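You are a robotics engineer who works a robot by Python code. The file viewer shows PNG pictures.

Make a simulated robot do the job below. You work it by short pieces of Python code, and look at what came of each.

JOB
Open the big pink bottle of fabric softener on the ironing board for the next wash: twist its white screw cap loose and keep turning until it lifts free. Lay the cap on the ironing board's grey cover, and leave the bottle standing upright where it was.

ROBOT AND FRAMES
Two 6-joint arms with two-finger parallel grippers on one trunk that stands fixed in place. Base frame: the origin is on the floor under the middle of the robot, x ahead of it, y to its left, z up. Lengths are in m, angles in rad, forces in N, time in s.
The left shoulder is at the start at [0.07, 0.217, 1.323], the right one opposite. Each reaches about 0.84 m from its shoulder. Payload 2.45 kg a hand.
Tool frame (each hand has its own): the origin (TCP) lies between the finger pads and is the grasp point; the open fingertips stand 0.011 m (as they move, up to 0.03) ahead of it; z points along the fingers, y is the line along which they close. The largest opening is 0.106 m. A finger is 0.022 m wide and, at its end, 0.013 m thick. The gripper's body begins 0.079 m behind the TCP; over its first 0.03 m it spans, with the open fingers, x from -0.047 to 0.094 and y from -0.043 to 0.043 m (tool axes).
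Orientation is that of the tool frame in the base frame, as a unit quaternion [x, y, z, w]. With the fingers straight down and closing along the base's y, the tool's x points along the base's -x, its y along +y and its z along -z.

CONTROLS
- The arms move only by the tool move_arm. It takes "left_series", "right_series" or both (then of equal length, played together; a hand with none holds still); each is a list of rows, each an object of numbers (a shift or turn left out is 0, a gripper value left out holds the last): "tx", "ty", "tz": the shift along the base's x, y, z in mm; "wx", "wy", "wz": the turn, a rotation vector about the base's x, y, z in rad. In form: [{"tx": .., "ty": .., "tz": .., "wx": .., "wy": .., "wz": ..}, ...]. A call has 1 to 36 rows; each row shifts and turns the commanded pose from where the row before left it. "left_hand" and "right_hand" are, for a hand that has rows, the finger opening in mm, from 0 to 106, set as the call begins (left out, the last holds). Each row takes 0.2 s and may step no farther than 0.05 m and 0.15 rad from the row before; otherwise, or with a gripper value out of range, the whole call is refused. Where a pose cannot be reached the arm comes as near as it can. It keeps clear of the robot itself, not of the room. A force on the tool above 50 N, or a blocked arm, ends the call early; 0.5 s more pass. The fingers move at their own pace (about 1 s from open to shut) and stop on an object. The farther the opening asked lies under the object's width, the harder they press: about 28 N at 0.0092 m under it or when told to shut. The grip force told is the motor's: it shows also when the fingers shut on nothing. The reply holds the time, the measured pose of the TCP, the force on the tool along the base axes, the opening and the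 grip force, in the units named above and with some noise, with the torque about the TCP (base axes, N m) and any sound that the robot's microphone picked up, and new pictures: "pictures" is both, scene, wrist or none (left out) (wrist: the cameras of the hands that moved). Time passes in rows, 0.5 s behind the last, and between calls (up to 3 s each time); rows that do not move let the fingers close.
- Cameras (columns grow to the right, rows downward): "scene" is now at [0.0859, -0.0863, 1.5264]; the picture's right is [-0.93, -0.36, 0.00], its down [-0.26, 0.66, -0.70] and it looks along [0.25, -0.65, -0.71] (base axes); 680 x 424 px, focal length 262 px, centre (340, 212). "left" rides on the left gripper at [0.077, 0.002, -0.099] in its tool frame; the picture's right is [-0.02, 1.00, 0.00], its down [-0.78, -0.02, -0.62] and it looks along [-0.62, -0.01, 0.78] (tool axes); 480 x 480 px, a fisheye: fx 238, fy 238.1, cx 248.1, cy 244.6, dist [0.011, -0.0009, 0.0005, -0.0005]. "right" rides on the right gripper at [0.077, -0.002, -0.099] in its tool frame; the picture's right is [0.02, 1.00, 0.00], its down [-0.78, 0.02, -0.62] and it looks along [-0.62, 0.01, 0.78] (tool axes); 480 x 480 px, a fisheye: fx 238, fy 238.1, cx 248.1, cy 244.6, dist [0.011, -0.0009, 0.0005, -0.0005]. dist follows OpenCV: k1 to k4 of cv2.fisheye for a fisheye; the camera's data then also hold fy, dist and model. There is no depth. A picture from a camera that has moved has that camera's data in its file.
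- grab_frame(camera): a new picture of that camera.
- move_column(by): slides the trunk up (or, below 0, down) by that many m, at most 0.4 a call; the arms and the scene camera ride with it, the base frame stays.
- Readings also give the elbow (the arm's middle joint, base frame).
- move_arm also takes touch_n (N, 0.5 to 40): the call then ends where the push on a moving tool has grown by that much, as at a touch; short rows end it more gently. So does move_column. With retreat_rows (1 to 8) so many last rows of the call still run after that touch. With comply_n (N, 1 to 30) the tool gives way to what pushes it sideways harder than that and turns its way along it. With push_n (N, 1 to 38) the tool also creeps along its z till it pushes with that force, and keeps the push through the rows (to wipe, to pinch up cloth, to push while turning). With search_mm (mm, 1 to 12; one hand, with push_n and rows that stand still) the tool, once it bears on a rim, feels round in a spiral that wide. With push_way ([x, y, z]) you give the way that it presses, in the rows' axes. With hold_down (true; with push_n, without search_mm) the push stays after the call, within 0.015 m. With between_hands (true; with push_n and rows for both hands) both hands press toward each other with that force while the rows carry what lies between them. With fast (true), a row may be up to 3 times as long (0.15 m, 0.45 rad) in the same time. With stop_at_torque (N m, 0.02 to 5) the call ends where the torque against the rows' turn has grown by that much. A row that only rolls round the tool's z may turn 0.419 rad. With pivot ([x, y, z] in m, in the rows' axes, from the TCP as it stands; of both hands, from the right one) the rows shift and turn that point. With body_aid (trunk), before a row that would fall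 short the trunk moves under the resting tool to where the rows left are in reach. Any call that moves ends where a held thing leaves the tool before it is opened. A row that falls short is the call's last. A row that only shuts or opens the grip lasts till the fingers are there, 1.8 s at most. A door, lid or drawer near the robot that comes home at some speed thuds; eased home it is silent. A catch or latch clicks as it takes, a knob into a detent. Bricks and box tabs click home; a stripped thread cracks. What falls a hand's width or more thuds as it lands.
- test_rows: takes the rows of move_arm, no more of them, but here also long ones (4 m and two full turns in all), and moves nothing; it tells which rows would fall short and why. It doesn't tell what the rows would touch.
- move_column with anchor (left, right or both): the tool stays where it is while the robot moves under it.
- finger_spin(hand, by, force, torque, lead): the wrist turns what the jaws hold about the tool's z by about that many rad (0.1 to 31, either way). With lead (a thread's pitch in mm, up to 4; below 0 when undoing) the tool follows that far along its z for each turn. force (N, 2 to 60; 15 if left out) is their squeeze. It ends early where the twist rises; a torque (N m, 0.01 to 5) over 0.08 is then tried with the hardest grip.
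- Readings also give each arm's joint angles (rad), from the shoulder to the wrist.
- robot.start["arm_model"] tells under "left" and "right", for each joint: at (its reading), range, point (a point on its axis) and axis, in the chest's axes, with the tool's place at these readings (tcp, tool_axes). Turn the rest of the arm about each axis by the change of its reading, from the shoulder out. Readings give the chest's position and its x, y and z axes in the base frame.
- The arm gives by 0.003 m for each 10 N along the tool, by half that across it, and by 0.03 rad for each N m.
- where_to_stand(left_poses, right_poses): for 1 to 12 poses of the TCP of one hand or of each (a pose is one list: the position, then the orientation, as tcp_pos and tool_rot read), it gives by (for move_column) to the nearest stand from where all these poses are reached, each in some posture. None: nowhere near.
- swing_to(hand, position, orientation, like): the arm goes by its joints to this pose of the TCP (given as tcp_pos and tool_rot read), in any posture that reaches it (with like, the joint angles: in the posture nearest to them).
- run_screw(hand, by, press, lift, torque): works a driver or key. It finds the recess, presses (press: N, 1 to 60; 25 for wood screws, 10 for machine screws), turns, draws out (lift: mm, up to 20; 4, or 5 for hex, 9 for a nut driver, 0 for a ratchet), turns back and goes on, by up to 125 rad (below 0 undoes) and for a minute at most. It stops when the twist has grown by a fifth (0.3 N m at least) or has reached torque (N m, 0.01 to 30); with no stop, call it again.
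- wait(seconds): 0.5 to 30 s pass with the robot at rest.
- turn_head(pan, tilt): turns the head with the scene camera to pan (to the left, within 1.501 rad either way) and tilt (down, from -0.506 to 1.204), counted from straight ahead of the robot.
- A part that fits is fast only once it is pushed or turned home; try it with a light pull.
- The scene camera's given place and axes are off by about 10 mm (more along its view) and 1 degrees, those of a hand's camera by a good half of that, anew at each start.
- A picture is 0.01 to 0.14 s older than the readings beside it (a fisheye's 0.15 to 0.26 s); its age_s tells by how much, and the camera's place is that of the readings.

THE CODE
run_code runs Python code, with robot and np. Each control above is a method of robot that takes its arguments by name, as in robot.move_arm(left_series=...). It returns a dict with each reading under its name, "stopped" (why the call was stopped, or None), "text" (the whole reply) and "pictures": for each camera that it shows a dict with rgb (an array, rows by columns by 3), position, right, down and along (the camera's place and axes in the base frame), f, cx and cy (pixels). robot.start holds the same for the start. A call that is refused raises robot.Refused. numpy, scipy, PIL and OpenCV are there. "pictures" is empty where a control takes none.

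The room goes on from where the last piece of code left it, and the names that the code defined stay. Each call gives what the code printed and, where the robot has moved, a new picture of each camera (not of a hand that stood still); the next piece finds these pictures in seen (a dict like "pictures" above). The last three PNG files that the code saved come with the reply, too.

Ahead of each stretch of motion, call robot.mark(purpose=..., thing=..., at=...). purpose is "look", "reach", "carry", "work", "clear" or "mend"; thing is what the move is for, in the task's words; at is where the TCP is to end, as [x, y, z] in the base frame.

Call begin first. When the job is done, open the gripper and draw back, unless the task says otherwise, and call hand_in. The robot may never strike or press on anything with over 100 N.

Request:
begin()

```text
The code runs in /workdir/runs/start0.
t: 0.0
left_tcp_pos: [0.4018, 0.3359, 1.2249]
left_tool_rot: [0.0, 1.0, 0.0, 0.0]
left_contact_force: [0.2, 0.9, -0.8]
left_moment: [-0.01, 0.0, -0.01]
left_width: 0.1059
left_finger_force: 0.0
left_joint angles: [-0.012, 2.367, 0.0, 2.059, 2.299, -1.216, 0.358]
left_elbow: [0.101, 0.424, 1.5345]
right_tcp_pos: [0.3425, -0.5168, 1.3573]
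right_tool_rot: [0.0, 1.0, 0.0, -0.001]
right_contact_force: [-0.7, 0.4, 0.0]
right_moment: [-0.03, 0.0, 0.02]
right_width: 0.1058
right_finger_force: 0.0
right_joint angles: [0.445, 1.927, 0.0, 1.595, 1.937, -2.007, 0.024]
right_elbow: [0.05, -0.496, 1.4297]
trunk travel left (down, up): [-0.796, 0.144]
chest position: [0.0009, -0.0011, 1.3235]
chest axes: [[1.0, 0.0002, -0.0018], [-0.0002, 1.0, 0.0006], [0.0018, -0.0006, 1.0]]
head pan, tilt: [-1.201, 0.792]
at 0 s; pictures: scene, right, left
```

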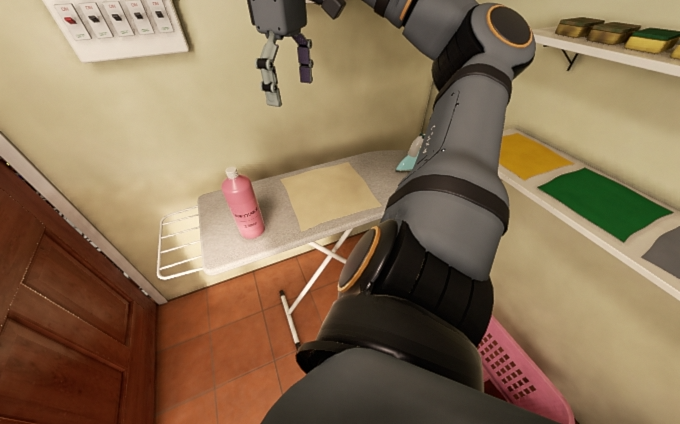

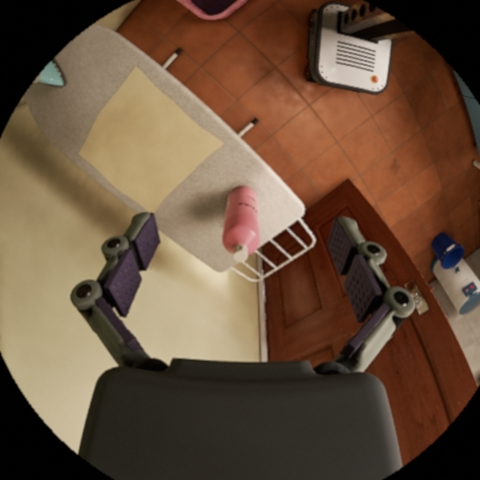

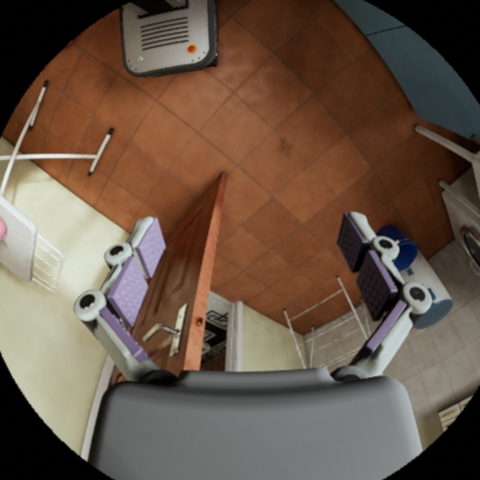

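```python
import numpy as np, cv2
from PIL import Image
print(robot.start.keys())
for k,v in robot.start['pictures'].items():
    print(k,{a:(b if a!='rgb' else b.shape) for a,b in v.items()})
print(robot.start['arm_model'])
print(robot.start['text'])
P=robot.start['pictures']
Image.fromarray(P['scene']['rgb']).crop((140,120,420,320)).resize((1400,1000),Image.LANCZOS).save('s.png')
Image.fromarray(P['right']['rgb']).crop((160,140,340,320)).resize((1080,1080),Image.LANCZOS).save('r.png')
```

```text
dict_keys(['stopped', 'text', 't', 'left_tcp_pos', 'left_tool_rot', 'left_contact_force', 'left_moment', 'left_width', 'left_finger_force', 'left_joint angles', 'left_elbow', 'right_tcp_pos', 'right_tool_rot', 'right_contact_force', 'right_moment', 'right_width', 'right_finger_force', 'right_joint angles', 'right_elbow', 'trunk travel left (down, up)', 'chest position', 'chest axes', 'head pan, tilt', 'pictures', 'arm_model'])
scene {'position': array([ 0.0859, -0.0863,  1.5264]), 'right': array([-0.9323, -0.3617,  0.0015]), 'down': array([-0.2587,  0.664 , -0.7016]), 'along': array([ 0.2528, -0.6544, -0.7126]), 'f': 261.7, 'cx': 340.0, 'cy': 212.0, 'age_s': 0.016, 'rgb': (424, 680, 3)}
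right {'position': array([ 0.265 , -0.517 ,  1.4559]), 'right': array([-0.0227,  0.9998, -0.0011]), 'down': array([0.7827, 0.0185, 0.6221]), 'along': array([ 0.6219,  0.0132, -0.783 ]), 'f': 238.0, 'cx': 248.1, 'cy': 244.6, 'fy': 238.1, 'dist': array([ 0.011 , -0.0009,  0.0005, -0.0005]), 'model': 'fisheye', 'age_s': 0.174, 'rgb': (480, 480, 3)}
left {'position': array([0.3256, 0.3379, 1.3234]), 'right': array([2.010e-02, 9.998e-01, 1.000e-04]), 'down': array([ 0.7842, -0.0158,  0.6203]), 'along': array([ 0.6201, -0.0123, -0.7844]), 'f': 238.0, 'cx': 248.1, 'cy': 244.6, 'fy': 238.1, 'dist': array([ 0.011 , -0.0009,  0.0005, -0.0005]), 'model': 'fisheye', 'age_s': 0.241, 'rgb': (480, 480, 3)}
{'left': {'at': [-0.01257, 2.36649, 0.0, 2.05966, 2.2993, -1.21615, 0.35797], 'range': [[-1.15192, 2.96706], [-0.40143, 2.56563], [0.0, 0.0], [0.03491, 2.51327], [-2.86234, 2.86234], [-2.00713, 0.95993], [-3.00197, 3.00197]], 'point': [[0.0676, 0.1484, 0.0005], [0.0676, 0.2175, 0.0004], [0.0683, 0.28, 0.0642], [0.0995, 0.4258, 0.2126], [0.2043, 0.4102, 0.1955], [0.397, 0.3381, 0.1199], [0.3972, 0.3381, 0.0649]], 'axis': [[0.0, -1.0, 0.0006], [0.9999, 0.0, -0.0107], [0.0, 0.0, 0.0], [-0.0075, 0.7139, -0.7002], [-0.8792, 0.3288, 0.3447], [-0.3504, -0.9366, -0.0004], [-0.0028, 0.0006, 1.0]], 'slides': [False, False, False, False, False, False, False], 'tcp': [0.3976, 0.338, -0.0971], 'tool_axes': [[-1.0, 0.0, -0.0028], [0.0, 1.0, -0.0006], [0.0028, -0.0006, -1.0]]}, 'right': {'at': [0.44523, 1.92667, 0.0, 1.59471, 1.93732, -2.00678, 0.02443], 'range': [[-1.15192, 2.96706], [-0.40143, 2.56563], [0.0, 0.0], [0.03491, 2.51327], [-2.86234, 2.86234], [-2.00713, 0.95993], [-3.00197, 3.00197]], 'point': [[0.0676, -0.1469, 0.0006], [0.0676, -0.2159, 0.0007], [0.0542, -0.2996, 0.0288], [0.0495,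 -0.4948, 0.1072], [0.139, -0.5202, 0.1606], [0.3374, -0.5152, 0.2537], [0.3376, -0.5152, 0.1987]], 'axis': [[0.0, -1.0, 0.0006], [-0.9017, -0.0003, -0.4323], [0.0, 0.0, 0.0], [-0.4052, 0.349, 0.845], [0.905, 0.0226, 0.4247], [0.0246, -0.9997, 0.0007], [0.0026, -0.0006, -1.0]], 'slides': [False, False, False, False, False, False, False], 'tcp': [0.338, -0.5153, 0.0367], 'tool_axes': [[-1.0, -0.0003, -0.0026], [-0.0003, 1.0, -0.0006], [0.0026, -0.0006, -1.0]]}}
t: 0.0
left_tcp_pos: [0.4018, 0.3359, 1.2249]
left_tool_rot: [0.0, 1.0, 0.0, 0.0]
left_contact_force: [0.2, 0.9, -0.8]
left_moment: [-0.01, 0.0, -0.01]
left_width: 0.1059
left_finger_force: 0.0
left_joint angles: [-0.012, 2.367, 0.0, 2.059, 2.299, -1.216, 0.358]
left_elbow: [0.101, 0.424, 1.5345]
right_tcp_pos: [0.3425, -0.5168, 1.3573]
right_tool_rot: [0.0, 1.0, 0.0, -0.001]
right_contact_force: [-0.7, 0.4, 0.0]
right_moment: [-0.03, 0.0, 0.02]
right_width: 0.1058
right_finger_force: 0.0
right_joint angles: [0.445, 1.927, 0.0, 1.595, 1.937, -2.007, 0.024]
right_elbow: [0.05, -0.496, 1.4297]
trunk travel left (down, up): [-0.796, 0.144]
chest position: [0.0009, -0.0011, 1.3235]
chest axes: [[1.0, 0.0002, -0.0018], [-0.0002, 1.0, 0.0006], [0.0018, -0.0006, 1.0]]
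head pan, tilt: [-1.201, 0.792]
at 0 s; pictures: s.png, r.png
```

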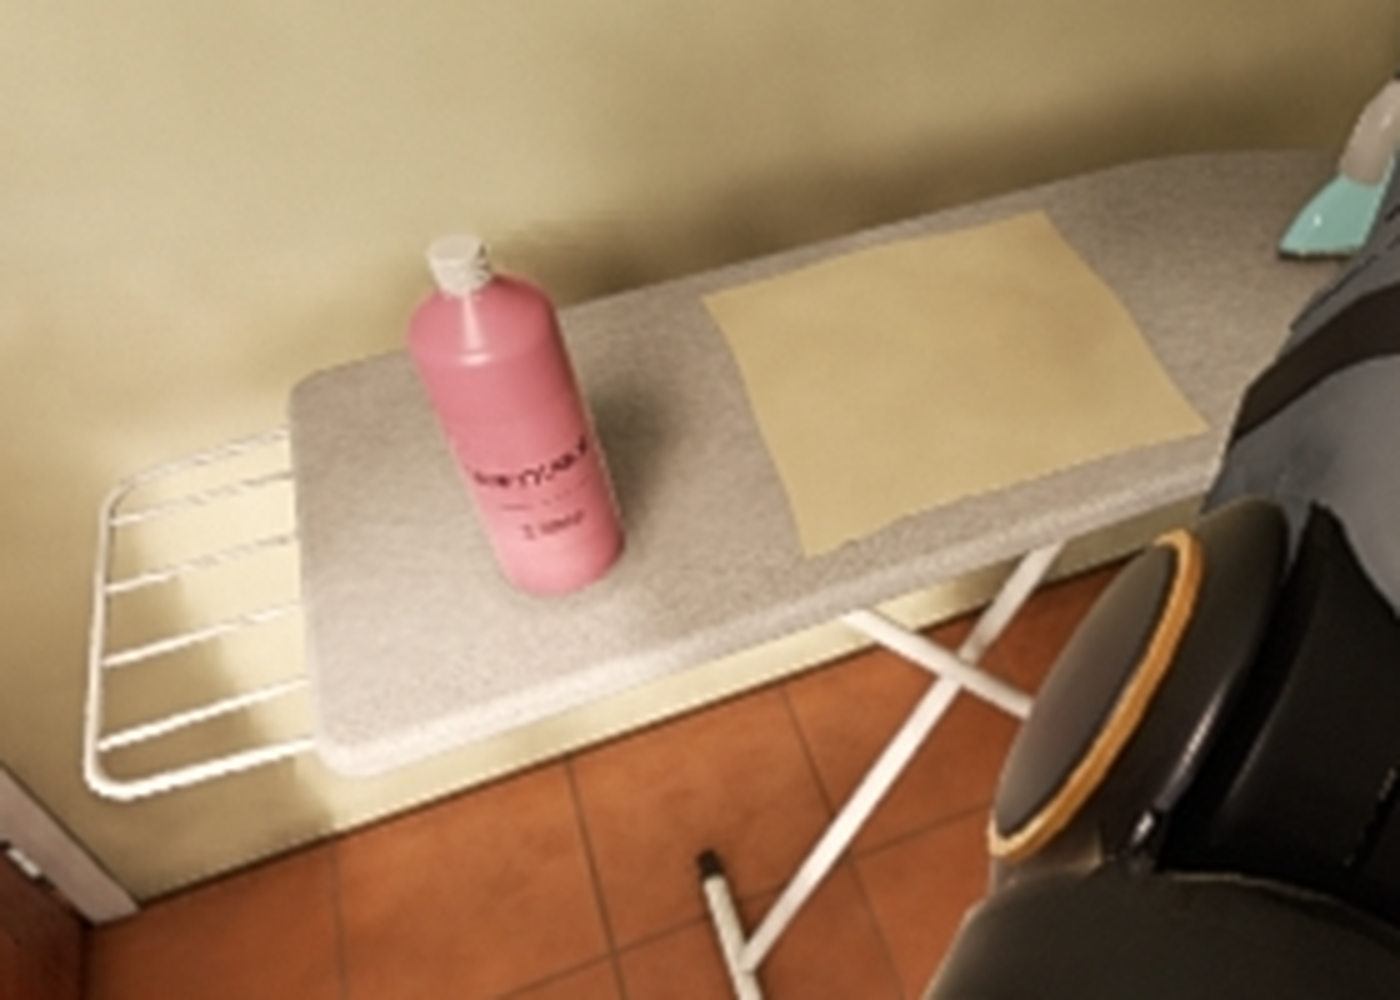

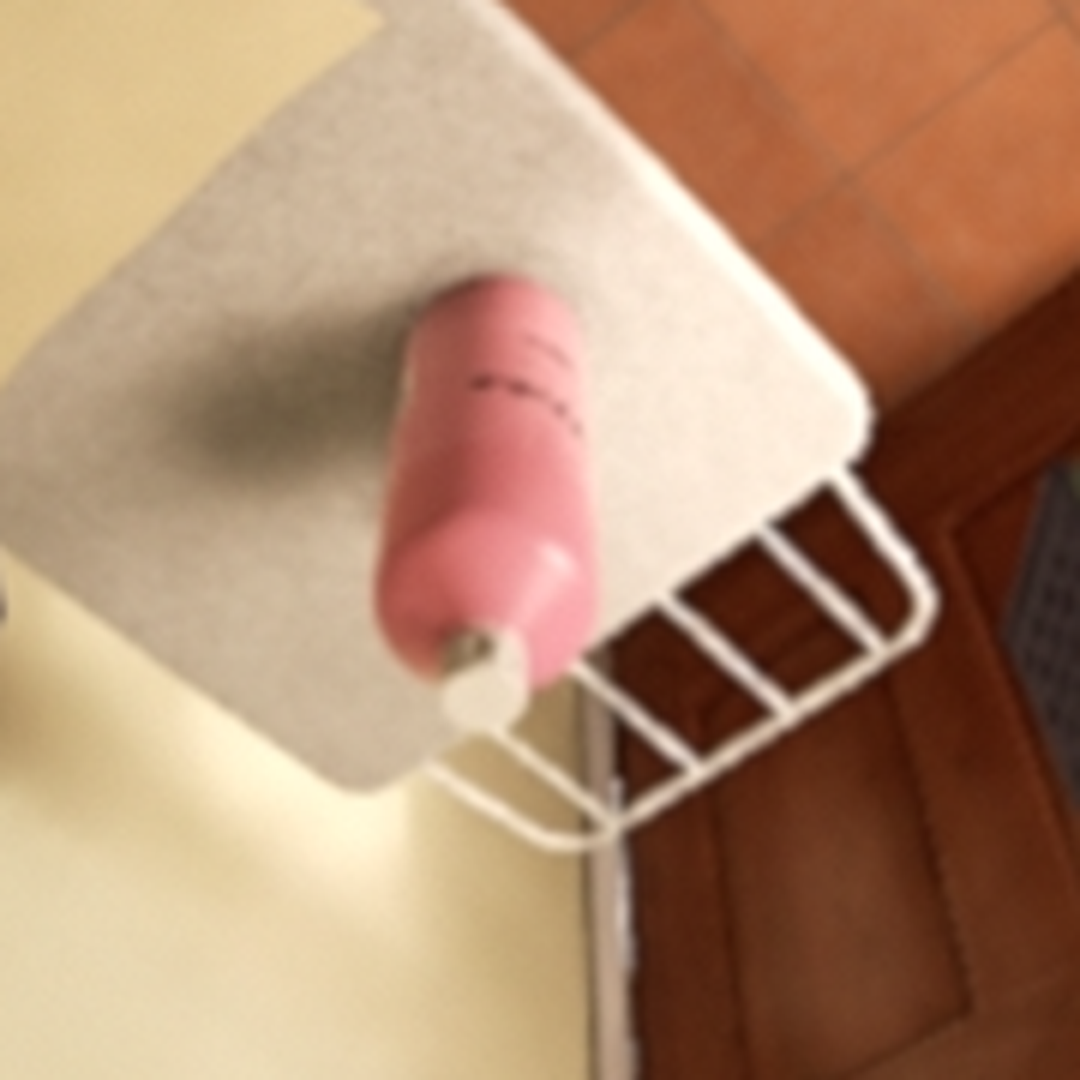

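```python
from scipy.spatial.transform import Rotation as Ro
np.set_printoptions(precision=4,suppress=True)
def ray(c,u,v):
    if c.get('model')=='fisheye':
        K=np.array([[c['f'],0,c['cx']],[0,c['fy'],c['cy']],[0,0,1.]])
        x=(u-c['cx'])/c['f'];y=(v-c['cy'])/c['fy']; td=np.hypot(x,y); th=td;k=c['dist']
        for _ in range(20): th=td/(1+k[0]*th**2+k[1]*th**4+k[2]*th**6+k[3]*th**8)
        d=np.array([np.sin(th)*x/max(td,1e-9),np.sin(th)*y/max(td,1e-9),np.cos(th)])
    else: d=np.array([(u-c['cx'])/c['f'],(v-c['cy'])/c['f'],1.])
    d=d[0]*c['right']+d[1]*c['down']+d[2]*c['along']
    return np.array(c['position']),d/np.linalg.norm(d)
def proj(c,p):
    q=np.atleast_2d(p)-c['position']; x=q@c['right'];y=q@c['down'];z=q@c['along']
    if c.get('model')=='fisheye':
        r=np.hypot(x,y);th=np.arctan2(r,z);k=c['dist'];td=th*(1+k[0]*th**2+k[1]*th**4+k[2]*th**6+k[3]*th**8)
        return np.c_[c['cx']+c['f']*td*x/r,c['cy']+c['fy']*td*y/r]
    return np.c_[c['cx']+c['f']*x/z,c['cy']+c['f']*y/z]
def tri(*rs):
    A=np.zeros((3,3));b=np.zeros(3)
    for o,d in rs:
        M=np.eye(3)-np.outer(d,d);A+=M;b+=M@o
    p=np.linalg.solve(A,b)
    return p,[round(float(np.linalg.norm(np.cross(p-o,d))),4) for o,d in rs]
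def onz(r,z):
    o,d=r;return o+d*(z-o[2])/d[2]
S=P['scene'];R=P['right'];L=P['left']
s=lambda x,y:ray(S,140+x/5-.5,120+y/5-.5)
r=lambda x,y:ray(R,160+x/6-.5,140+y/6-.5)
print('cap',tri(s(457,247),r(484,697)))
print('cloth corner near',tri(s(808,556),r(385,18)))
print('cloth far',tri(s(702,298),ray(R,152,212)))
print('cloth 3',tri(s(1210,430),ray(R,136,66)))
print('cloth 4',tri(s(1042,210),ray(R,79,151)))
print('rack near',tri(s(100,790),r(932,615)))
print('rack far',tri(s(112,495),r(570,845)))
print('board near',tri(s(335,757),r(865,420)))
print('board far',tri(s(293,385),r(358,792)))
Image.fromarray(L['rgb']).resize((1200,1200),Image.LANCZOS).save('l.png')
Image.fromarray(R['rgb']).resize((1200,1200),Image.LANCZOS).save('r.png')
```

```text
cap (array([ 0.5774, -0.5263,  1.0976]), [0.0005, 0.0005])
cloth corner near (array([ 0.416 , -0.5764,  0.8505]), [0.0002, 0.0002])
cloth far (array([ 0.6401, -0.8173,  0.8288]), [0.003, 0.003])
cloth 3 (array([ 0.1947, -0.7934,  0.8512]), [0.0007, 0.0007])
cloth 4 (array([ 0.4043, -1.0165,  0.8512]), [0.0033, 0.0033])
rack near (array([ 0.7502, -0.276 ,  0.8195]), [0.0027, 0.0027])
rack far (array([ 0.9658, -0.4765,  0.7995]), [0.0026, 0.0026])
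board near (array([ 0.6173, -0.3404,  0.8355]), [0.0, 0.0])
board far (array([ 0.9068, -0.6137,  0.8147]), [0.0009, 0.0009])
at 0 s; pictures: l.png, r.png
```

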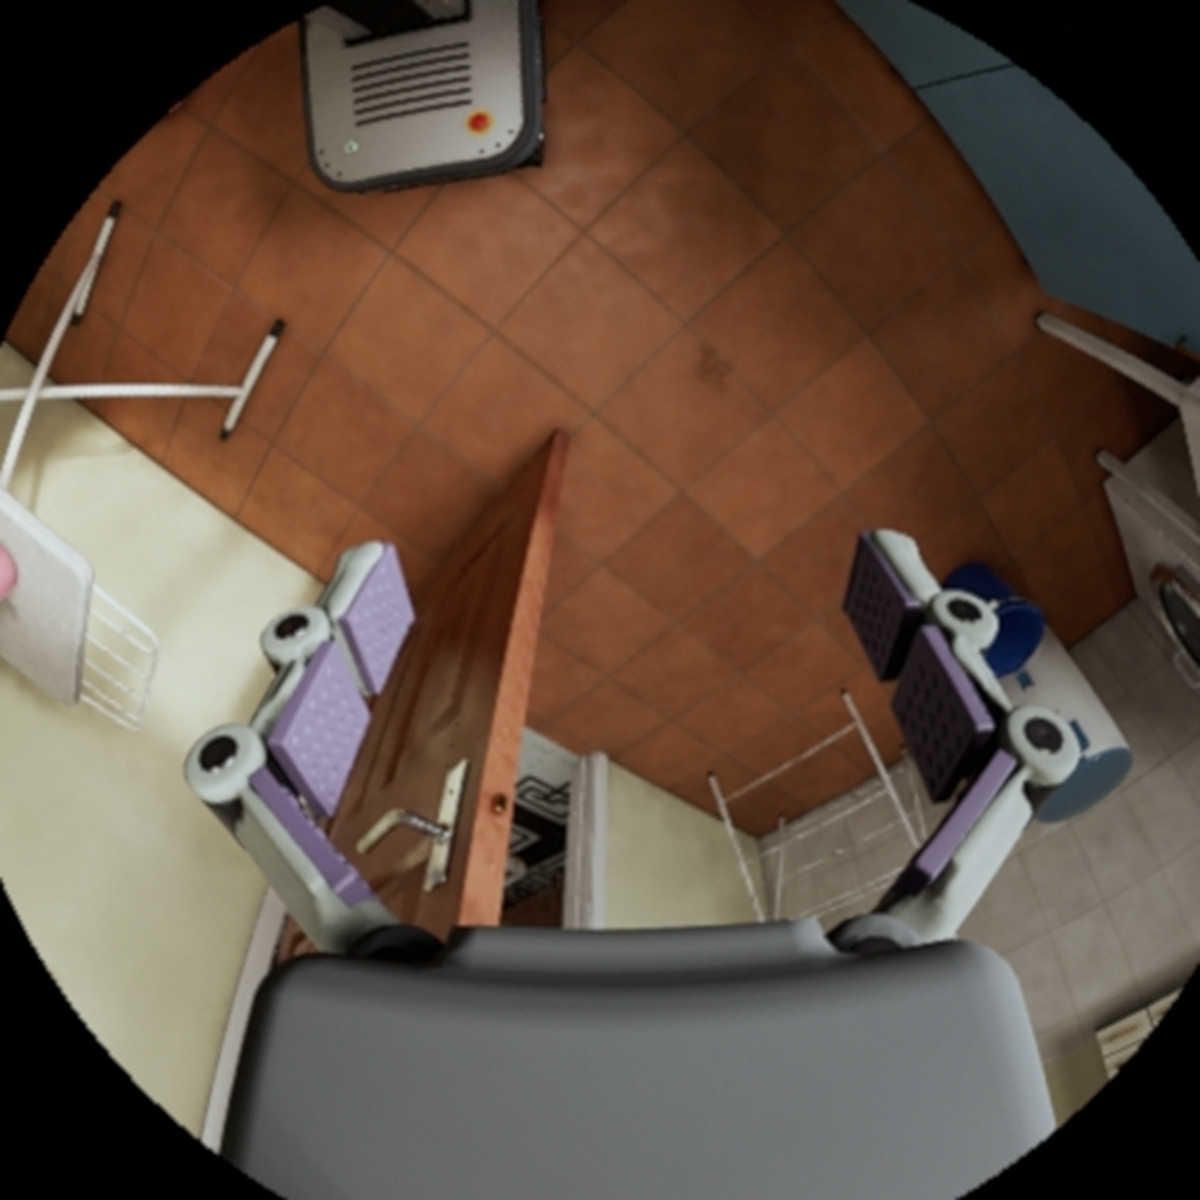

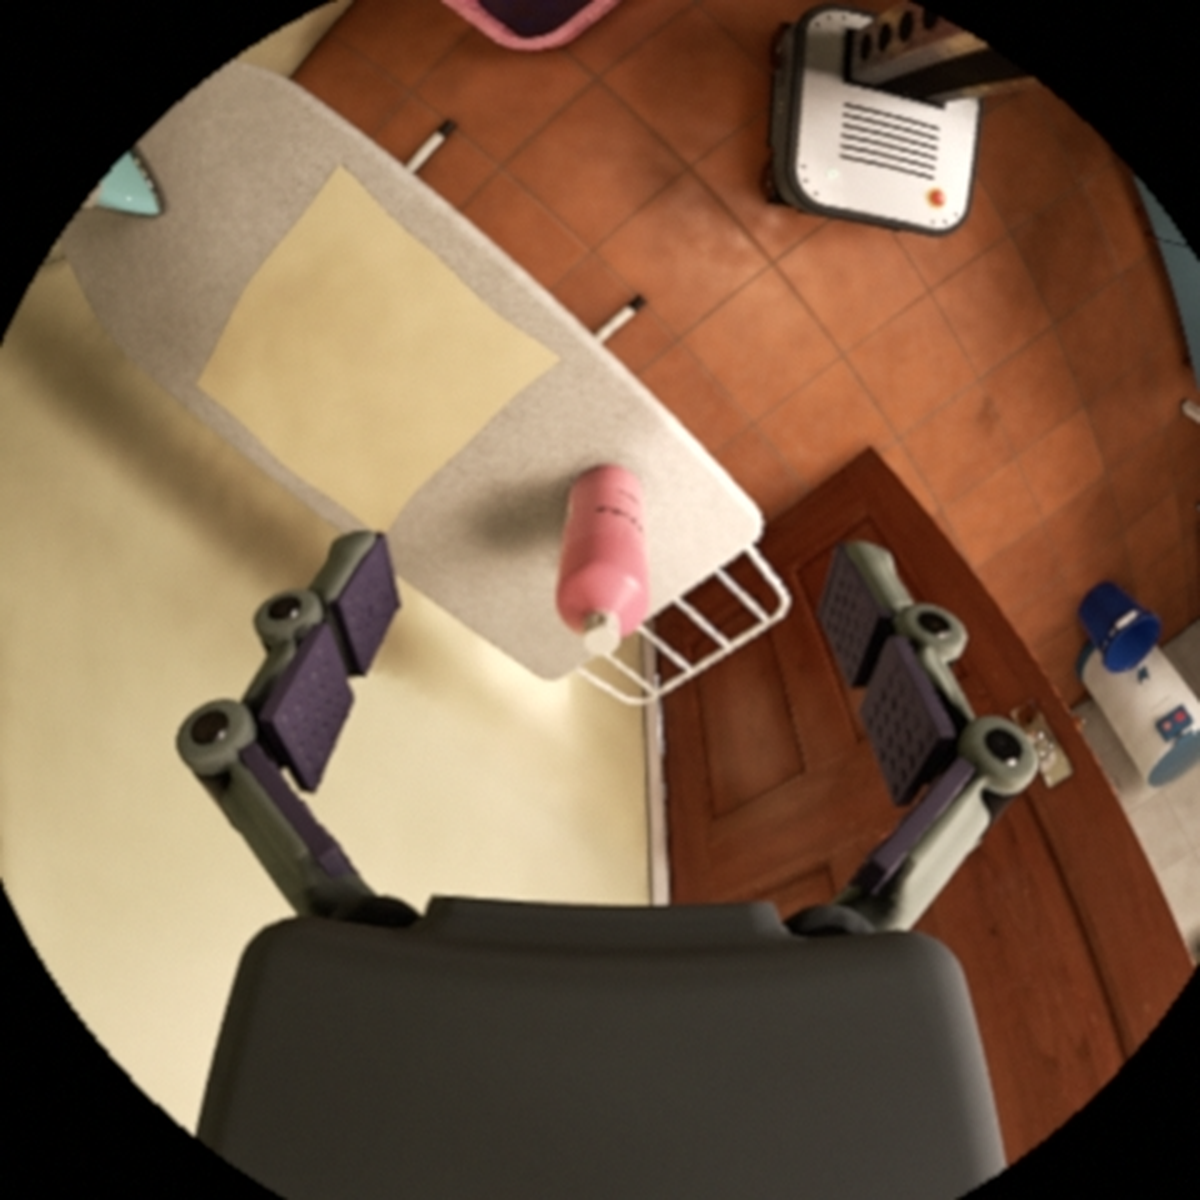

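```python
l=lambda x,y:ray(L,x/2.5-.5,y/2.5-.5); r2=lambda x,y:ray(R,x/2.5-.5,y/2.5-.5)
print('door foot',onz(l(560,432),0.01),onz(r2(870,447),0.01),tri(l(560,432),r2(870,447)))
print('door hinge foot',onz(ray(S,157,305),0.0))
print('latch',tri(l(500,802),r2(1080,720)))
print('board foot',tri(l(279,323),r2(642,298)))
print('rack near L/R',tri(l(158,642),r(932,615)), 'corner',tri(l(93,575),r(865,420)))
# bottle widths
def ang(a,b): return np.arccos(a[1]@b[1])
c=np.array([0.5774,-0.5263,1.0976])
print('cap dia',ang(r(440,697),r(529,697))*np.linalg.norm(c-R['position']), ang(s(428,255),s(487,243))*np.linalg.norm(c-S['position']))
cb=c-[0,0,.065]
print('body dia',ang(r(375,590),r(600,595))*np.linalg.norm(cb-R['position']))
def quat(z,x):
    z=np.array(z,float);z/=np.linalg.norm(z);x=np.array(x,float);x-=z*(x@z);x/=np.linalg.norm(x)
    return Ro.from_matrix(np.c_[x,np.cross(z,x),z]).as_quat()
d=np.array([.507,-.743,0])
for xx in ([0,0,1],[0,0,-1]):
    print(robot.where_to_stand(left_poses=[[0.577,-0.526,0.96,*quat(d,xx)]])['text'])
print(robot.where_to_stand(right_poses=[[0.577,-0.526,1.085,0,1,0,0],[0.577,-0.526,1.15,0,1,0,0],[0.50,-0.56,0.86,0,1,0,0]])['text'])
```

```text
door foot [0.824  0.1847 0.01  ] [0.8212 0.1711 0.01  ] (array([ 0.8313,  0.1821, -0.0127]), [0.0012, 0.0012])
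door hinge foot [ 1.3743 -0.3486  0.    ]
latch (array([0.8309, 0.2043, 0.9899]), [0.0007, 0.0007])
board foot (array([ 0.475 , -0.4664,  0.0178]), [0.0025, 0.0025])
rack near L/R (array([ 0.7319, -0.2865,  0.852 ]), [0.0027, 0.0027]) corner (array([ 0.614 , -0.3445,  0.8537]), [0.0061, 0.0061])
cap dia 0.02962146716386096 0.03104110274409575
body dia 0.08291171493981789
by: None
by: None
by: None
at 0 s; pictures: scene
```

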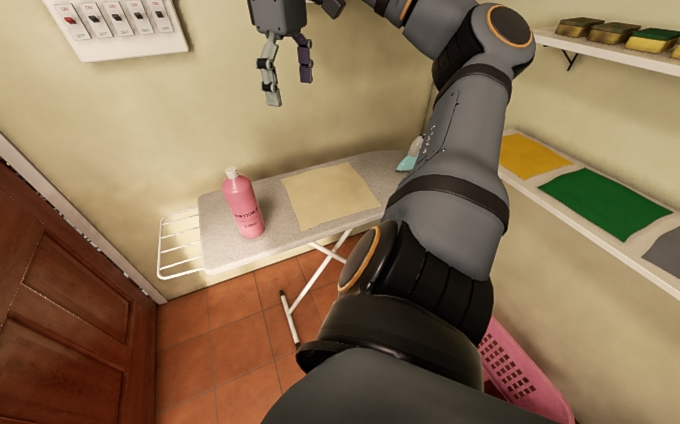

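```python
from scipy.optimize import least_squares
AM=robot.start['arm_model']; CH=np.array(robot.start['chest position']); CA=np.array(robot.start['chest axes']).T
IDX=[0,1,3,4,5,6]
def fk(h,q,dz=0,full=False):
    m=AM[h];Rm=np.eye(3);t=np.zeros(3);pts=[]
    for i in range(7):
        p=np.array(m['point'][i]);pts.append(CH+[0,0,dz]+CA@(Rm@p+t))
        if i==2: continue
        a=np.array(m['axis'][i]);a/=np.linalg.norm(a)
        Ri=Ro.from_rotvec(a*(q[i]-m['at'][i])).as_matrix()
        t=t+Rm@(p-Ri@p);Rm=Rm@Ri
    pos=CH+[0,0,dz]+CA@(Rm@np.array(m['tcp'])+t);rot=CA@Rm@np.array(m['tool_axes']).T
    return (pos,rot,pts) if full else (pos,rot)
def ik(h,p,Rt,q0,dz=0):
    rg=np.array(AM[h]['range'])[IDX]
    def f(x):
        q=np.zeros(7);q[IDX]=x;pp,rr=fk(h,q,dz)
        return np.r_[pp-p,0.3*Ro.from_matrix(rr@Rt.T).as_rotvec()]
    x0=np.clip(np.array(q0)[IDX],rg[:,0]+1e-4,rg[:,1]-1e-4)
    o=least_squares(f,x0,bounds=(rg[:,0],rg[:,1]));q=np.zeros(7);q[IDX]=o.x
    return q,np.linalg.norm(o.fun)
qR=np.array(AM['right']['at']);qL=np.array(AM['left']['at'])
print(fk('right',qR),fk('left',qL))
D=Ro.from_quat([0,1,0,0]).as_matrix()
for p in ([0.577,-0.526,1.085],[0.577,-0.526,1.12],[0.577,-0.526,1.15],[0.55,-0.526,1.15],[0.50,-0.56,0.86],[0.52,-0.50,0.86],[0.55,-0.44,0.86],[0.45,-0.22,1.12],[0.48,-0.25,1.12],[0.45,-0.3,1.12]):
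    print(p,robot.where_to_stand(right_poses=[[*p,0,1,0,0]])['text'])
    for dz in (0,-.1,-.2):
        q,e=ik('right',np.array(p),D,qR,dz);print('   ',dz,q,round(e,4),fk('right',q,dz,True)[2][3])
```

```text
(array([ 0.3391, -0.5164,  1.3593]), array([[-1.    , -0.0005,  0.0008],
       [-0.0005,  1.    ,  0.    ],
       [-0.0008,  0.    , -1.    ]])) (array([0.3983, 0.337 , 1.2259]), array([[-1.    , -0.0002,  0.001 ],
       [-0.0002,  1.    ,  0.    ],
       [-0.001 ,  0.    , -1.    ]]))
[0.577, -0.526, 1.085] by: None
    0 [ 1.0433  0.6016  0.      0.7867  0.3054 -1.895  -0.4351] 0.0 [ 0.2955 -0.3854  1.2261]
    -0.1 [-0.9688  2.5529  0.      0.7336  2.8149 -1.3674 -0.4343] 0.0 [ 0.2894 -0.3822  1.3396]
    -0.2 [-0.8495  2.5656  0.      0.6228  2.7929 -1.5615 -0.4579] 0.015 [ 0.2757 -0.379   1.2665]
[0.577, -0.526, 1.12] by: None
    0 [ 1.1103  0.6023  0.      0.7895  0.2756 -1.9584 -0.4454] 0.0 [ 0.3014 -0.3856  1.2415]
    -0.1 [-0.9417  2.5656  0.      0.6722  2.8142 -1.452  -0.4433] 0.0009 [ 0.2879 -0.379   1.3468]
    -0.2 [-0.8057  2.5656  0.      0.5905  2.7853 -1.6167 -0.4687] 0.0252 [ 0.2692 -0.379   1.2754]
[0.577, -0.526, 1.15] by: None
    0 [ 1.1794  0.5983  0.      0.7738  0.2392 -2.0048 -0.4599] 0.0 [ 0.3072 -0.3846  1.2575]
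    -0.1 [-0.8972  2.5656  0.      0.6516  2.803  -1.5034 -0.4489] 0.0066 [ 0.2822 -0.379   1.3564]
    -0.2 [-0.7706  2.5656  0.      0.5615  2.7802 -1.661  -0.4788] 0.0353 [ 0.2638 -0.379   1.2824]
[0.55, -0.526, 1.15] by: 0.0
    0 [ 1.1303  0.6374  0.      0.8173  0.2914 -2.0071 -0.4634] 0.0211 [ 0.2975 -0.3941  1.2488]
    -0.1 [-0.7573  2.5232  0.      0.8467  2.7033 -1.4482 -0.397 ] 0.0 [ 0.2568 -0.3895  1.3798]
    -0.2 [-0.7193  2.5656  0.      0.6197  2.7356 -1.6811 -0.4609] 0.0158 [ 0.2554 -0.379   1.2922]
[0.5, -0.56, 0.86] by: -0.2
    0 [ 0.6137  0.6511  0.      0.6841  0.5242 -1.4303 -0.4941] 0.0 [ 0.2291 -0.3973  1.1475]
    -0.1 [ 0.5574  0.7714  0.      1.0175  0.6395 -1.7014 -0.3783] 0.0 [ 0.2066 -0.4244  1.0586]
    -0.2 [ 0.6627  0.8484  0.      1.1463  0.6821 -1.9239 -0.3354] 0.0 [ 0.213  -0.4402  0.9871]
[0.52, -0.5, 0.86] by: -0.2
    0 [ 0.5472  0.5659  0.      0.8702  0.4769 -1.5036 -0.3536] 0.0 [ 0.2246 -0.3765  1.1248]
    -0.1 [ 0.5397  0.6692  0.      1.1495  0.5735 -1.7657 -0.2613] 0.0 [ 0.214  -0.4016  1.0389]
    -0.2 [ 0.6581  0.735   0.      1.2673  0.6203 -1.9912 -0.2212] 0.0 [ 0.2271 -0.4166  0.9674]
[0.55, -0.44, 0.86] by: -0.1
    0 [ 0.5926  0.4402  0.      0.8895  0.3617 -1.5319 -0.2717] 0.0 [ 0.2435 -0.3438  1.1172]
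    -0.1 [ 0.6008  0.5161  0.      1.1645  0.4323 -1.8086 -0.2019] 0.0 [ 0.2393 -0.3638  1.0272]
    -0.2 [ 0.7128  0.5699  0.      1.2743  0.4783 -2.0071 -0.1734] 0.009 [ 0.2549 -0.3776  0.9538]
[0.45, -0.22, 1.12] by: None
    0 [-0.3284  2.5656  0.      2.1731  2.4251 -0.6573  0.372 ] 0.0709 [ 0.1772 -0.379   1.5506]
    -0.1 [-0.0848  2.5656  0.      2.1296  2.5716 -0.91    0.2784] 0.0783 [ 0.1193 -0.3791  1.4701]
    -0.2 [ 0.0955  2.5656  0.      2.0245  2.6794 -1.1475  0.2037] 0.0977 [ 0.0743 -0.3791  1.3752]
[0.48, -0.25, 1.12] by: None
    0 [-0.3957  2.5656  0.      2.0411  2.4744 -0.6989  0.273 ] 0.0652 [ 0.1922 -0.379   1.5428]
    -0.1 [-0.1692  2.5656  0.      2.0008  2.5807 -0.9389  0.2071] 0.0728 [ 0.1399 -0.3791  1.465 ]
    -0.2 [ 0.0024  2.5656  0.      1.9031  2.6694 -1.1636  0.1426] 0.0926 [ 0.0976 -0.3791  1.3736]
[0.45, -0.3, 1.12] by: None
    0 [-0.402   2.5656  0.      2.017   2.4093 -0.785   0.31  ] 0.0183 [ 0.1936 -0.379   1.542 ]
    -0.1 [-0.167   2.5656  0.      1.9705  2.5221 -1.0352  0.2254] 0.0266 [ 0.1393 -0.3791  1.4652]
    -0.2 [ 0.0068  2.5656  0.      1.8596  2.6118 -1.2686  0.1434] 0.0481 [ 0.0965 -0.3791  1.3738]
at 0 s; pictures: scene
```

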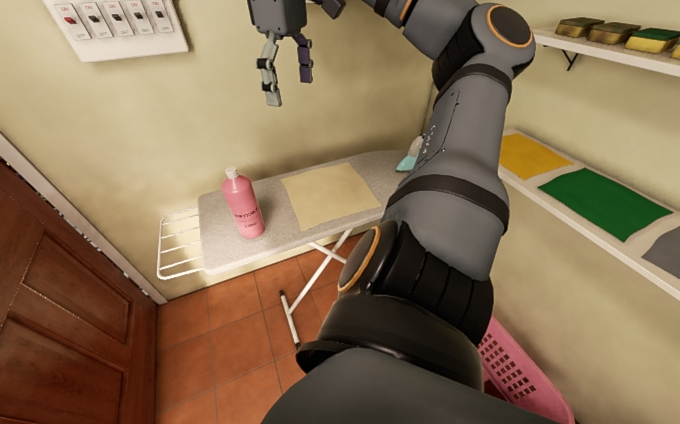

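```python
def marg(h,q):
    rg=np.array(AM[h]['range'])[IDX];x=q[IDX];return np.minimum(x-rg[:,0],rg[:,1]-x).min()
qd=np.array([1.0433,0.6016,0,0.7867,0.3054,-1.895,-0.4351])
for dz in (0,0.07,0.13):
  print('dz',dz)
  for p in ([0.577,-0.526,1.085],[0.577,-0.526,1.15],[0.55,-0.42,1.12],[0.55,-0.35,1.12],[0.55,-0.28,1.12],[0.58,-0.25,1.12],[0.6,-0.2,1.12],[0.52,-0.25,1.05],[0.52,-0.22,1.0],[0.52,-0.50,0.86],[0.55,-0.44,0.86]):
    q,e=ik('right',np.array(p),D,qd,dz);print('   ',p,q,round(e,4),round(marg('right',q),2))
def rows_to(p0,R0,p1,R1,n):
    dp=(np.array(p1)-p0)*1000/n;w=Ro.from_matrix(R1@R0.T).as_rotvec()/n
    return [dict(tx=dp[0],ty=dp[1],tz=dp[2],wx=w[0],wy=w[1],wz=w[2]) for _ in range(n)]
p0=np.array(robot.start['right_tcp_pos'])
rw=rows_to(p0,D,[0.577,-0.526,1.15],D,8)+rows_to(np.array([0.577,-0.526,1.15]),D,[0.577,-0.526,1.085],D,2)
print(robot.test_rows(right_series=rw)['text'])
```

```text
dz 0
    [0.577, -0.526, 1.085] [ 1.0433  0.6016  0.      0.7867  0.3054 -1.895  -0.4351] 0.0 0.11
    [0.577, -0.526, 1.15] [ 1.1794  0.5983  0.      0.7738  0.2392 -2.0048 -0.4599] 0.0 0.0
    [0.55, -0.42, 1.12] [ 0.7156  0.6132  0.      1.3804  0.5788 -2.0071 -0.1083] 0.0497 0.0
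    [0.55, -0.35, 1.12] [ 0.6332  0.5157  0.      1.5436  0.572  -2.0071  0.0168] 0.0702 0.0
    [0.55, -0.28, 1.12] [ 0.7118  0.241   0.      1.4571  0.2704 -2.0071 -0.008 ] 0.0876 0.0
    [0.58, -0.25, 1.12] [ 0.9581  0.082   0.      1.1035  0.0602 -2.0071 -0.0387] 0.069 0.0
    [0.6, -0.2, 1.12] [ 1.0434 -0.0373  0.      0.984  -0.0224 -2.0071  0.0225] 0.0522 0.0
    [0.52, -0.25, 1.05] [ 0.4694  0.1665  0.      1.6715  0.2076 -2.0071  0.0351] 0.0625 0.0
    [0.52, -0.22, 1.0] [ 0.44    0.012   0.      1.6286  0.0135 -2.0071  0.0015] 0.031 0.0
    [0.52, -0.5, 0.86] [ 0.5472  0.5659  0.      0.8702  0.4769 -1.5036 -0.3536] 0.0 0.5
    [0.55, -0.44, 0.86] [ 0.5926  0.4402  0.      0.8895  0.3617 -1.5319 -0.2717] 0.0 0.48
dz 0.07
    [0.577, -0.526, 1.085] [ 0.9585  0.5829  0.      0.7088  0.3269 -1.7398 -0.4376] 0.0 0.27
    [0.577, -0.526, 1.15] [ 1.035   0.601   0.      0.7844  0.3086 -1.8852 -0.4343] 0.0 0.12
    [0.55, -0.42, 1.12] [ 0.6792  0.5334  0.      1.3178  0.4633 -2.0071 -0.139 ] 0.0095 0.0
    [0.55, -0.35, 1.12] [ 0.6226  0.4007  0.      1.4367  0.3901 -2.0071 -0.0497] 0.0299 0.0
    [0.55, -0.28, 1.12] [ 0.6133  0.2072  0.      1.4755  0.2151 -2.0071 -0.0132] 0.045 0.0
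    [0.58, -0.25, 1.12] [ 0.7471  0.0869  0.      1.3008  0.0762 -2.0071 -0.0239] 0.0302 0.0
    [0.6, -0.2, 1.12] [ 0.8186 -0.0396  0.      1.2069 -0.0309 -2.0071  0.0156] 0.0166 0.0
    [0.52, -0.25, 1.05] [ 0.4282  0.1131  0.      1.6102  0.1195 -2.0071  0.0071] 0.0155 0.0
    [0.52, -0.22, 1.0] [ 0.387   0.0095  0.      1.5491  0.0096 -1.9359  0.0001] 0.0 0.07
    [0.52, -0.5, 0.86] [ 0.7353  0.4845  0.      0.3814  0.3794 -1.203  -0.4815] 0.0 0.35
    [0.55, -0.44, 0.86] [ 0.7441  0.3796  0.      0.4379  0.2934 -1.2326 -0.3635] 0.0 0.4
dz 0.13
    [0.577, -0.526, 1.085] [ 0.9626  0.5501  0.      0.5258  0.3036 -1.5612 -0.4691] 0.0 0.45
    [0.577, -0.526, 1.15] [ 0.962   0.585   0.      0.718   0.327  -1.7523 -0.4364] 0.0 0.25
    [0.55, -0.42, 1.12] [ 0.6089  0.5007  0.      1.2639  0.4301 -1.9047 -0.1539] 0.0 0.1
    [0.55, -0.35, 1.12] [ 0.5704  0.3558  0.      1.3977  0.3251 -1.9778 -0.0651] 0.0 0.03
    [0.55, -0.28, 1.12] [ 0.552   0.1789  0.      1.4641  0.1709 -2.0071 -0.0199] 0.0058 0.0
    [0.58, -0.25, 1.12] [ 0.6535  0.082   0.      1.3238  0.071  -1.9779 -0.0215] 0.0 0.03
    [0.6, -0.2, 1.12] [ 0.7251 -0.0382  0.      1.2059 -0.0304 -1.9311  0.0148] 0.0 0.08
    [0.52, -0.25, 1.05] [ 0.3789  0.0971  0.      1.524   0.0956 -1.903  -0.0045] 0.0 0.1
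    [0.52, -0.22, 1.0] [ 0.3481  0.0084  0.      1.4155  0.0082 -1.7635 -0.001 ] 0.0 0.24
    [0.52, -0.5, 0.86] [ 0.756   0.4481  0.      0.1909  0.3744 -0.9887 -0.5175] 0.0259 0.16
    [0.55, -0.44, 0.86] [ 0.7926  0.3496  0.      0.191   0.2826 -0.9927 -0.4015] 0.0243 0.16
every row is in reach
at 0 s; pictures: scene
```

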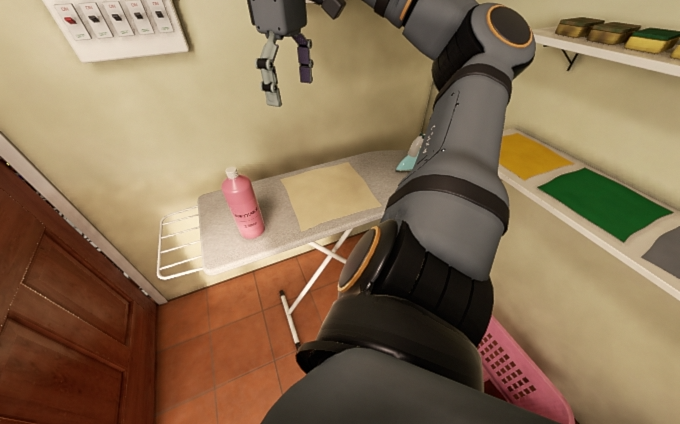

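```python
def side(a,b,up=False):
    a=np.radians(a);b=np.radians(b)
    z=[np.cos(a)*np.cos(b),np.sin(a)*np.cos(b),-np.sin(b)]
    return Ro.from_quat(quat(z,[0,0,1 if up else -1])).as_matrix()
def ikms(h,p,Rt,dz,seeds):
    out=[]
    for s_ in seeds:
        q,e=ik(h,np.array(p),Rt,s_,dz)
        if e<1e-3 and not any(np.abs(q-o).max()<.05 for o in out): out.append(q)
    return out
seedsL=[np.array([0.5,-0.2,0,1.1,a,b,c]) for a in(-1.5,1.5) for b in(-.8,.6) for c in(-1.5,1.5)]
dz=0.05
for W in ([0.60,-0.10,1.06],[0.60,-0.13,1.05],[0.58,-0.12,1.03],[0.62,-0.12,1.08]):
    W=np.array(W);print('W',W)
    for u in (0,0.04):
        q,e=ik('right',W+[0,0,u],D,qd,dz);print('  R',q,round(e,4),round(marg('right',q),2))
    for a,b in ((-55,0),(-65,0),(-55,10),(-65,10)):
        for q in ikms('left',W-[0,0,.14],side(a,b),dz,seedsL): print('  L',a,b,q,round(marg('left',q),2))
for p in ([0.577,-0.526,1.17],[0.577,-0.526,1.108],[0.49,-0.57,0.875],[0.63,-0.40,1.135],[0.65,-0.25,1.135]):
    q,e=ik('right',np.array(p),D,qd,dz);print(p,q,round(e,4),round(marg('right',q),2))
q1,e=ik('right',np.array([0.575,-0.526,1.19]),D,qd,dz);print(q1,e)
for t in np.linspace(0,1,11):
    p,Rm,pts=fk('right',qR+(q1-qR)*t,dz,True);print(round(t,1),p,Rm[:,2],pts[3])
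```

```text
W [ 0.6  -0.1   1.06]
  R [ 0.7755 -0.2588  0.      1.1495 -0.1967 -1.9351  0.1125] 0.0 0.07
  R [ 0.8332 -0.2647  0.      1.1695 -0.1973 -2.0071  0.1129] 0.0048 0.0
  L -55 10 [ 0.3853 -0.2565  0.      0.7298  1.5188 -0.757  -2.0161] 0.14
  L -55 10 [ 0.3856 -0.2565  0.      0.7292 -1.6226  0.7566  1.1251] 0.14
  L -65 10 [ 0.5929 -0.2047  0.      0.4174  1.5754 -0.9231 -2.1215] 0.2
  L -65 10 [ 0.5937 -0.2047  0.      0.4159 -1.5655  0.9228  1.0192] 0.04
W [ 0.6  -0.13  1.05]
  R [ 0.7508 -0.1945  0.      1.175  -0.1514 -1.9313  0.08  ] 0.0 0.08
  R [ 0.8052 -0.1997  0.      1.2018 -0.1536 -2.0071  0.0791] 0.0044 0.0
  L -55 10 [ 0.4894 -0.293   0.      0.5078  1.6565 -0.7128 -2.199 ] 0.11
  L -55 10 [ 0.4899 -0.293   0.      0.5068 -1.4845  0.7125  0.942 ] 0.11
W [ 0.58 -0.12  1.03]
  R [ 0.6565 -0.2304  0.      1.2616 -0.1939 -1.9247  0.0744] 0.0 0.08
  R [ 0.7049 -0.2394  0.      1.3017 -0.2024 -2.0071  0.0695] 0.0038 0.0
  L -55 10 [ 0.4272 -0.2773  0.      0.5369  1.6811 -0.738  -2.2416] 0.12
  L -55 10 [ 0.4276 -0.2773  0.      0.536  -1.4601  0.7377  0.8994] 0.12
W [ 0.62 -0.12  1.08]
  R [ 0.8715 -0.2025  0.      1.0587 -0.1389 -1.9369  0.106 ] 0.0 0.07
  R [ 0.9343 -0.2052  0.      1.0692 -0.1348 -2.0071  0.1084] 0.0038 0.0
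  L -55 10 [ 0.4685 -0.287   0.      0.6595  1.5031 -0.72   -1.998 ] 0.11
  L -55 10 [ 0.4688 -0.287   0.      0.6589 -1.6382  0.7196  1.1431] 0.11
[0.577, -0.526, 1.17] [ 1.1103  0.6023  0.      0.7895  0.2756 -1.9584 -0.4454] 0.0 0.05
[0.577, -0.526, 1.108] [ 1.0023  0.597   0.      0.7688  0.3195 -1.8398 -0.4323] 0.0 0.17
[0.49, -0.57, 0.875] [ 0.6989  0.6274  0.      0.4433  0.488  -1.2829 -0.5859] 0.0 0.41
[0.63, -0.4, 1.135] [ 1.0738  0.3486  0.      0.8337  0.1749 -1.9278 -0.2474] 0.0 0.08
[0.65, -0.25, 1.135] [ 1.0576  0.0641  0.      0.912   0.0343 -1.97   -0.0423] 0.0 0.04
[ 1.1431  0.605   0.      0.7995  0.2623 -1.9982 -0.4506] 1.0726356357681166e-09
0.0 [ 0.3391 -0.5164  1.4093] [ 0.0008  0.     -1.    ] [ 0.0507 -0.496   1.4803]
0.1 [ 0.3552 -0.5533  1.3968] [ 0.0914  0.0001 -0.9958] [ 0.0619 -0.5072  1.446 ]
0.2 [ 0.372  -0.5853  1.3784] [ 0.1583  0.0017 -0.9874] [ 0.0783 -0.5134  1.413 ]
0.3 [ 0.3905 -0.6105  1.3546] [ 0.2014  0.0058 -0.9795] [ 0.0995 -0.5144  1.3824]
0.4 [ 0.4114 -0.6272  1.3268] [ 0.2219  0.0129 -0.975 ] [ 0.1247 -0.5102  1.3553]
0.5 [ 0.4351 -0.6344  1.2967] [ 0.2216  0.0227 -0.9749] [ 0.1531 -0.5009  1.3325]
0.6 [ 0.4615 -0.6312  1.2667] [ 0.2026  0.0335 -0.9787] [ 0.1836 -0.4866  1.3147]
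0.7 [ 0.4898 -0.6179  1.2391] [ 0.1673  0.0417 -0.985 ] [ 0.2152 -0.4676  1.3024]
0.8 [ 0.519 -0.595  1.216] [ 0.119   0.0427 -0.992 ] [ 0.2465 -0.4443  1.2957]
0.9 [ 0.5478 -0.5638  1.1992] [ 0.0614  0.0306 -0.9976] [ 0.2763 -0.417   1.2948]
1.0 [ 0.575 -0.526  1.19 ] [-0. -0. -1.] [ 0.3036 -0.3862  1.2994]
at 0 s; pictures: none, as the robot has not moved
```

```python
for p in ([0.60,-0.10,1.06],[0.58,-0.10,1.0],[0.55,-0.10,0.95],[0.5,-0.1,0.9],[0.63,-0.40,1.135],[0.56,-0.51,1.108],[0.577,-0.526,1.108],[0.49,-0.57,0.875]):
    print(p,robot.where_to_stand(right_poses=[[*p,0,1,0,0]])['text'])
for p in ([0.60,-0.10,0.92],[0.55,-0.08,0.92],[0.5,-0.08,0.85]):
  for a,b in((-55,10),(-60,0)):
    print('L',p,a,b,robot.where_to_stand(left_poses=[[*p,*Ro.from_matrix(side(a,b)).as_quat()]])['text'])
for p in ([0.60,-0.10,1.03],[0.577,-0.526,1.108],[0.49,-0.57,0.875]):
    print(p,robot.test_rows(right_series=rows_to(p0,D,p,D,1))['text'])
```

```text
[0.6, -0.1, 1.06] by: 0.1
[0.58, -0.1, 1.0] by: 0.0
[0.55, -0.1, 0.95] by: None
[0.5, -0.1, 0.9] by: None
[0.63, -0.4, 1.135] by: None
[0.56, -0.51, 1.108] by: 0.0
[0.577, -0.526, 1.108] by: None
[0.49, -0.57, 0.875] by: -0.2
L [0.6, -0.1, 0.92] -55 10 by: -0.7
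L [0.6, -0.1, 0.92] -60 0 by: -0.7
L [0.55, -0.08, 0.92] -55 10 by: -0.7
L [0.55, -0.08, 0.92] -60 0 by: -0.7
L [0.5, -0.08, 0.85] -55 10 by: None
L [0.5, -0.08, 0.85] -60 0 by: None
[0.6, -0.1, 1.03] right hand would fall short: row 1 (row 1: joint 2 at its end (1 is at the shoulder); short by 0.345 m and 0.0 rad; another posture of the arm reaches the last pose; with body_aid the robot looks for a place from which the rows are in reach)
[0.577, -0.526, 1.108] every row is in reach
[0.49, -0.57, 0.875] right hand would fall short: row 1 (row 1: joint 5 at its end (1 is at the shoulder); short by 0.484 m and 0.0 rad; another posture of the arm reaches the last pose; with body_aid the robot looks for a place from which the rows are in reach)
at 0 s; pictures: scene
```

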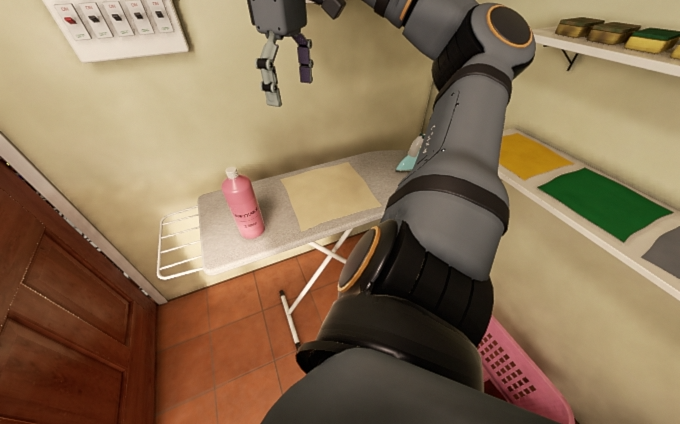

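```python
import time
pl0=np.array(robot.start['left_tcp_pos'])
t0=time.time()
for p,a,b in (([0.60,-0.10,0.92],-55,10),([0.58,-0.08,0.90],-65,10),([0.58,-0.05,0.90],-65,10),([0.58,-0.02,0.90],-70,10),([0.55,-0.08,0.90],-75,10),([0.55,-0.05,0.90],-80,10),([0.58,-0.10,0.95],-75,10),([0.60,-0.10,1.0],-65,10),([0.55,-0.12,0.90],-80,15),([0.5,-0.05,0.87],-80,10)):
    Rt=side(a,b)
    qs=ikms('left',p,Rt,0,seedsL)
    tx=robot.test_rows(left_series=rows_to(pl0,D,p,Rt,1))['text']
    print(p,a,b,[q for q in qs[:1]],tx[tx.find('rad;'):][:110], robot.where_to_stand(left_poses=[[*p,*Ro.from_matrix(Rt).as_quat()]])['text'])
print(time.time()-t0)
```

```text
[0.6, -0.1, 0.92] -55 10 [array([ 0.2757, -0.2961,  0.    ,  1.0458,  1.2562, -0.7939, -1.7193])] rad; the last pose is in reach with the trunk moved by -0.65 m; with body_aid the robot looks for a place from by: -0.7
[0.58, -0.08, 0.9] -65 10 [array([ 0.335 , -0.2016,  0.    ,  0.9318,  1.3535, -0.9863, -1.8068])] rad; the last pose is in reach with the trunk moved by 0.05 m; with body_aid the robot looks for a place from  by: -0.6
[0.58, -0.05, 0.9] -65 10 [array([ 0.3184, -0.145 ,  0.    ,  0.9713,  1.388 , -1.0253, -1.7883])] rad; another posture of the arm reaches the last pose; with body_aid the robot looks for a place from which th by: -0.5
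[0.58, -0.02, 0.9] -70 10 [array([ 0.3851, -0.0682,  0.    ,  0.8886,  1.4432, -1.1461, -1.8183])] rad; another posture of the arm reaches the last pose; with body_aid the robot looks for a place from which th by: -0.2
[0.55, -0.08, 0.9] -75 10 [array([ 0.3503, -0.1752,  0.    ,  0.9181,  1.3308, -1.1667, -1.8171])] rad; another posture of the arm reaches the last pose; with body_aid the robot looks for a place from which th by: -0.5
[0.55, -0.05, 0.9] -80 10 [array([ 0.4218, -0.1045,  0.    ,  0.8291,  1.3768, -1.2826, -1.8517])] rad; another posture of the arm reaches the last pose; with body_aid the robot looks for a place from which th by: -0.2
[0.58, -0.1, 0.95] -75 10 [array([ 0.425 , -0.2191,  0.    ,  0.961 ,  1.2513, -1.1625, -1.6842])] rad; the last pose is in reach with the trunk moved by 0.05 m; with body_aid the robot looks for a place from  by: -0.5
[0.6, -0.1, 1.0] -65 10 [array([ 0.331 , -0.2884,  0.    ,  1.2347,  1.0925, -1.0512, -1.4606])] rad; the last pose is in reach with the trunk moved by -0.5 m; with body_aid the robot looks for a place from  by: -0.5
[0.55, -0.12, 0.9] -80 15 [array([ 0.4394, -0.2442,  0.    ,  0.825 ,  1.1713, -1.1727, -1.7778])] rad; the last pose is in reach with the trunk moved by 0.05 m; with body_aid the robot looks for a place from  by: -0.6
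[0.5, -0.05, 0.87] -80 10 [array([ 0.2503, -0.1114,  0.    ,  0.9709,  1.3688, -1.2869, -1.8831])] rad; another posture of the arm reaches the last pose; with body_aid the robot looks for a place from which th by: -0.1
9.735974550247192
at 0 s; pictures: scene
```

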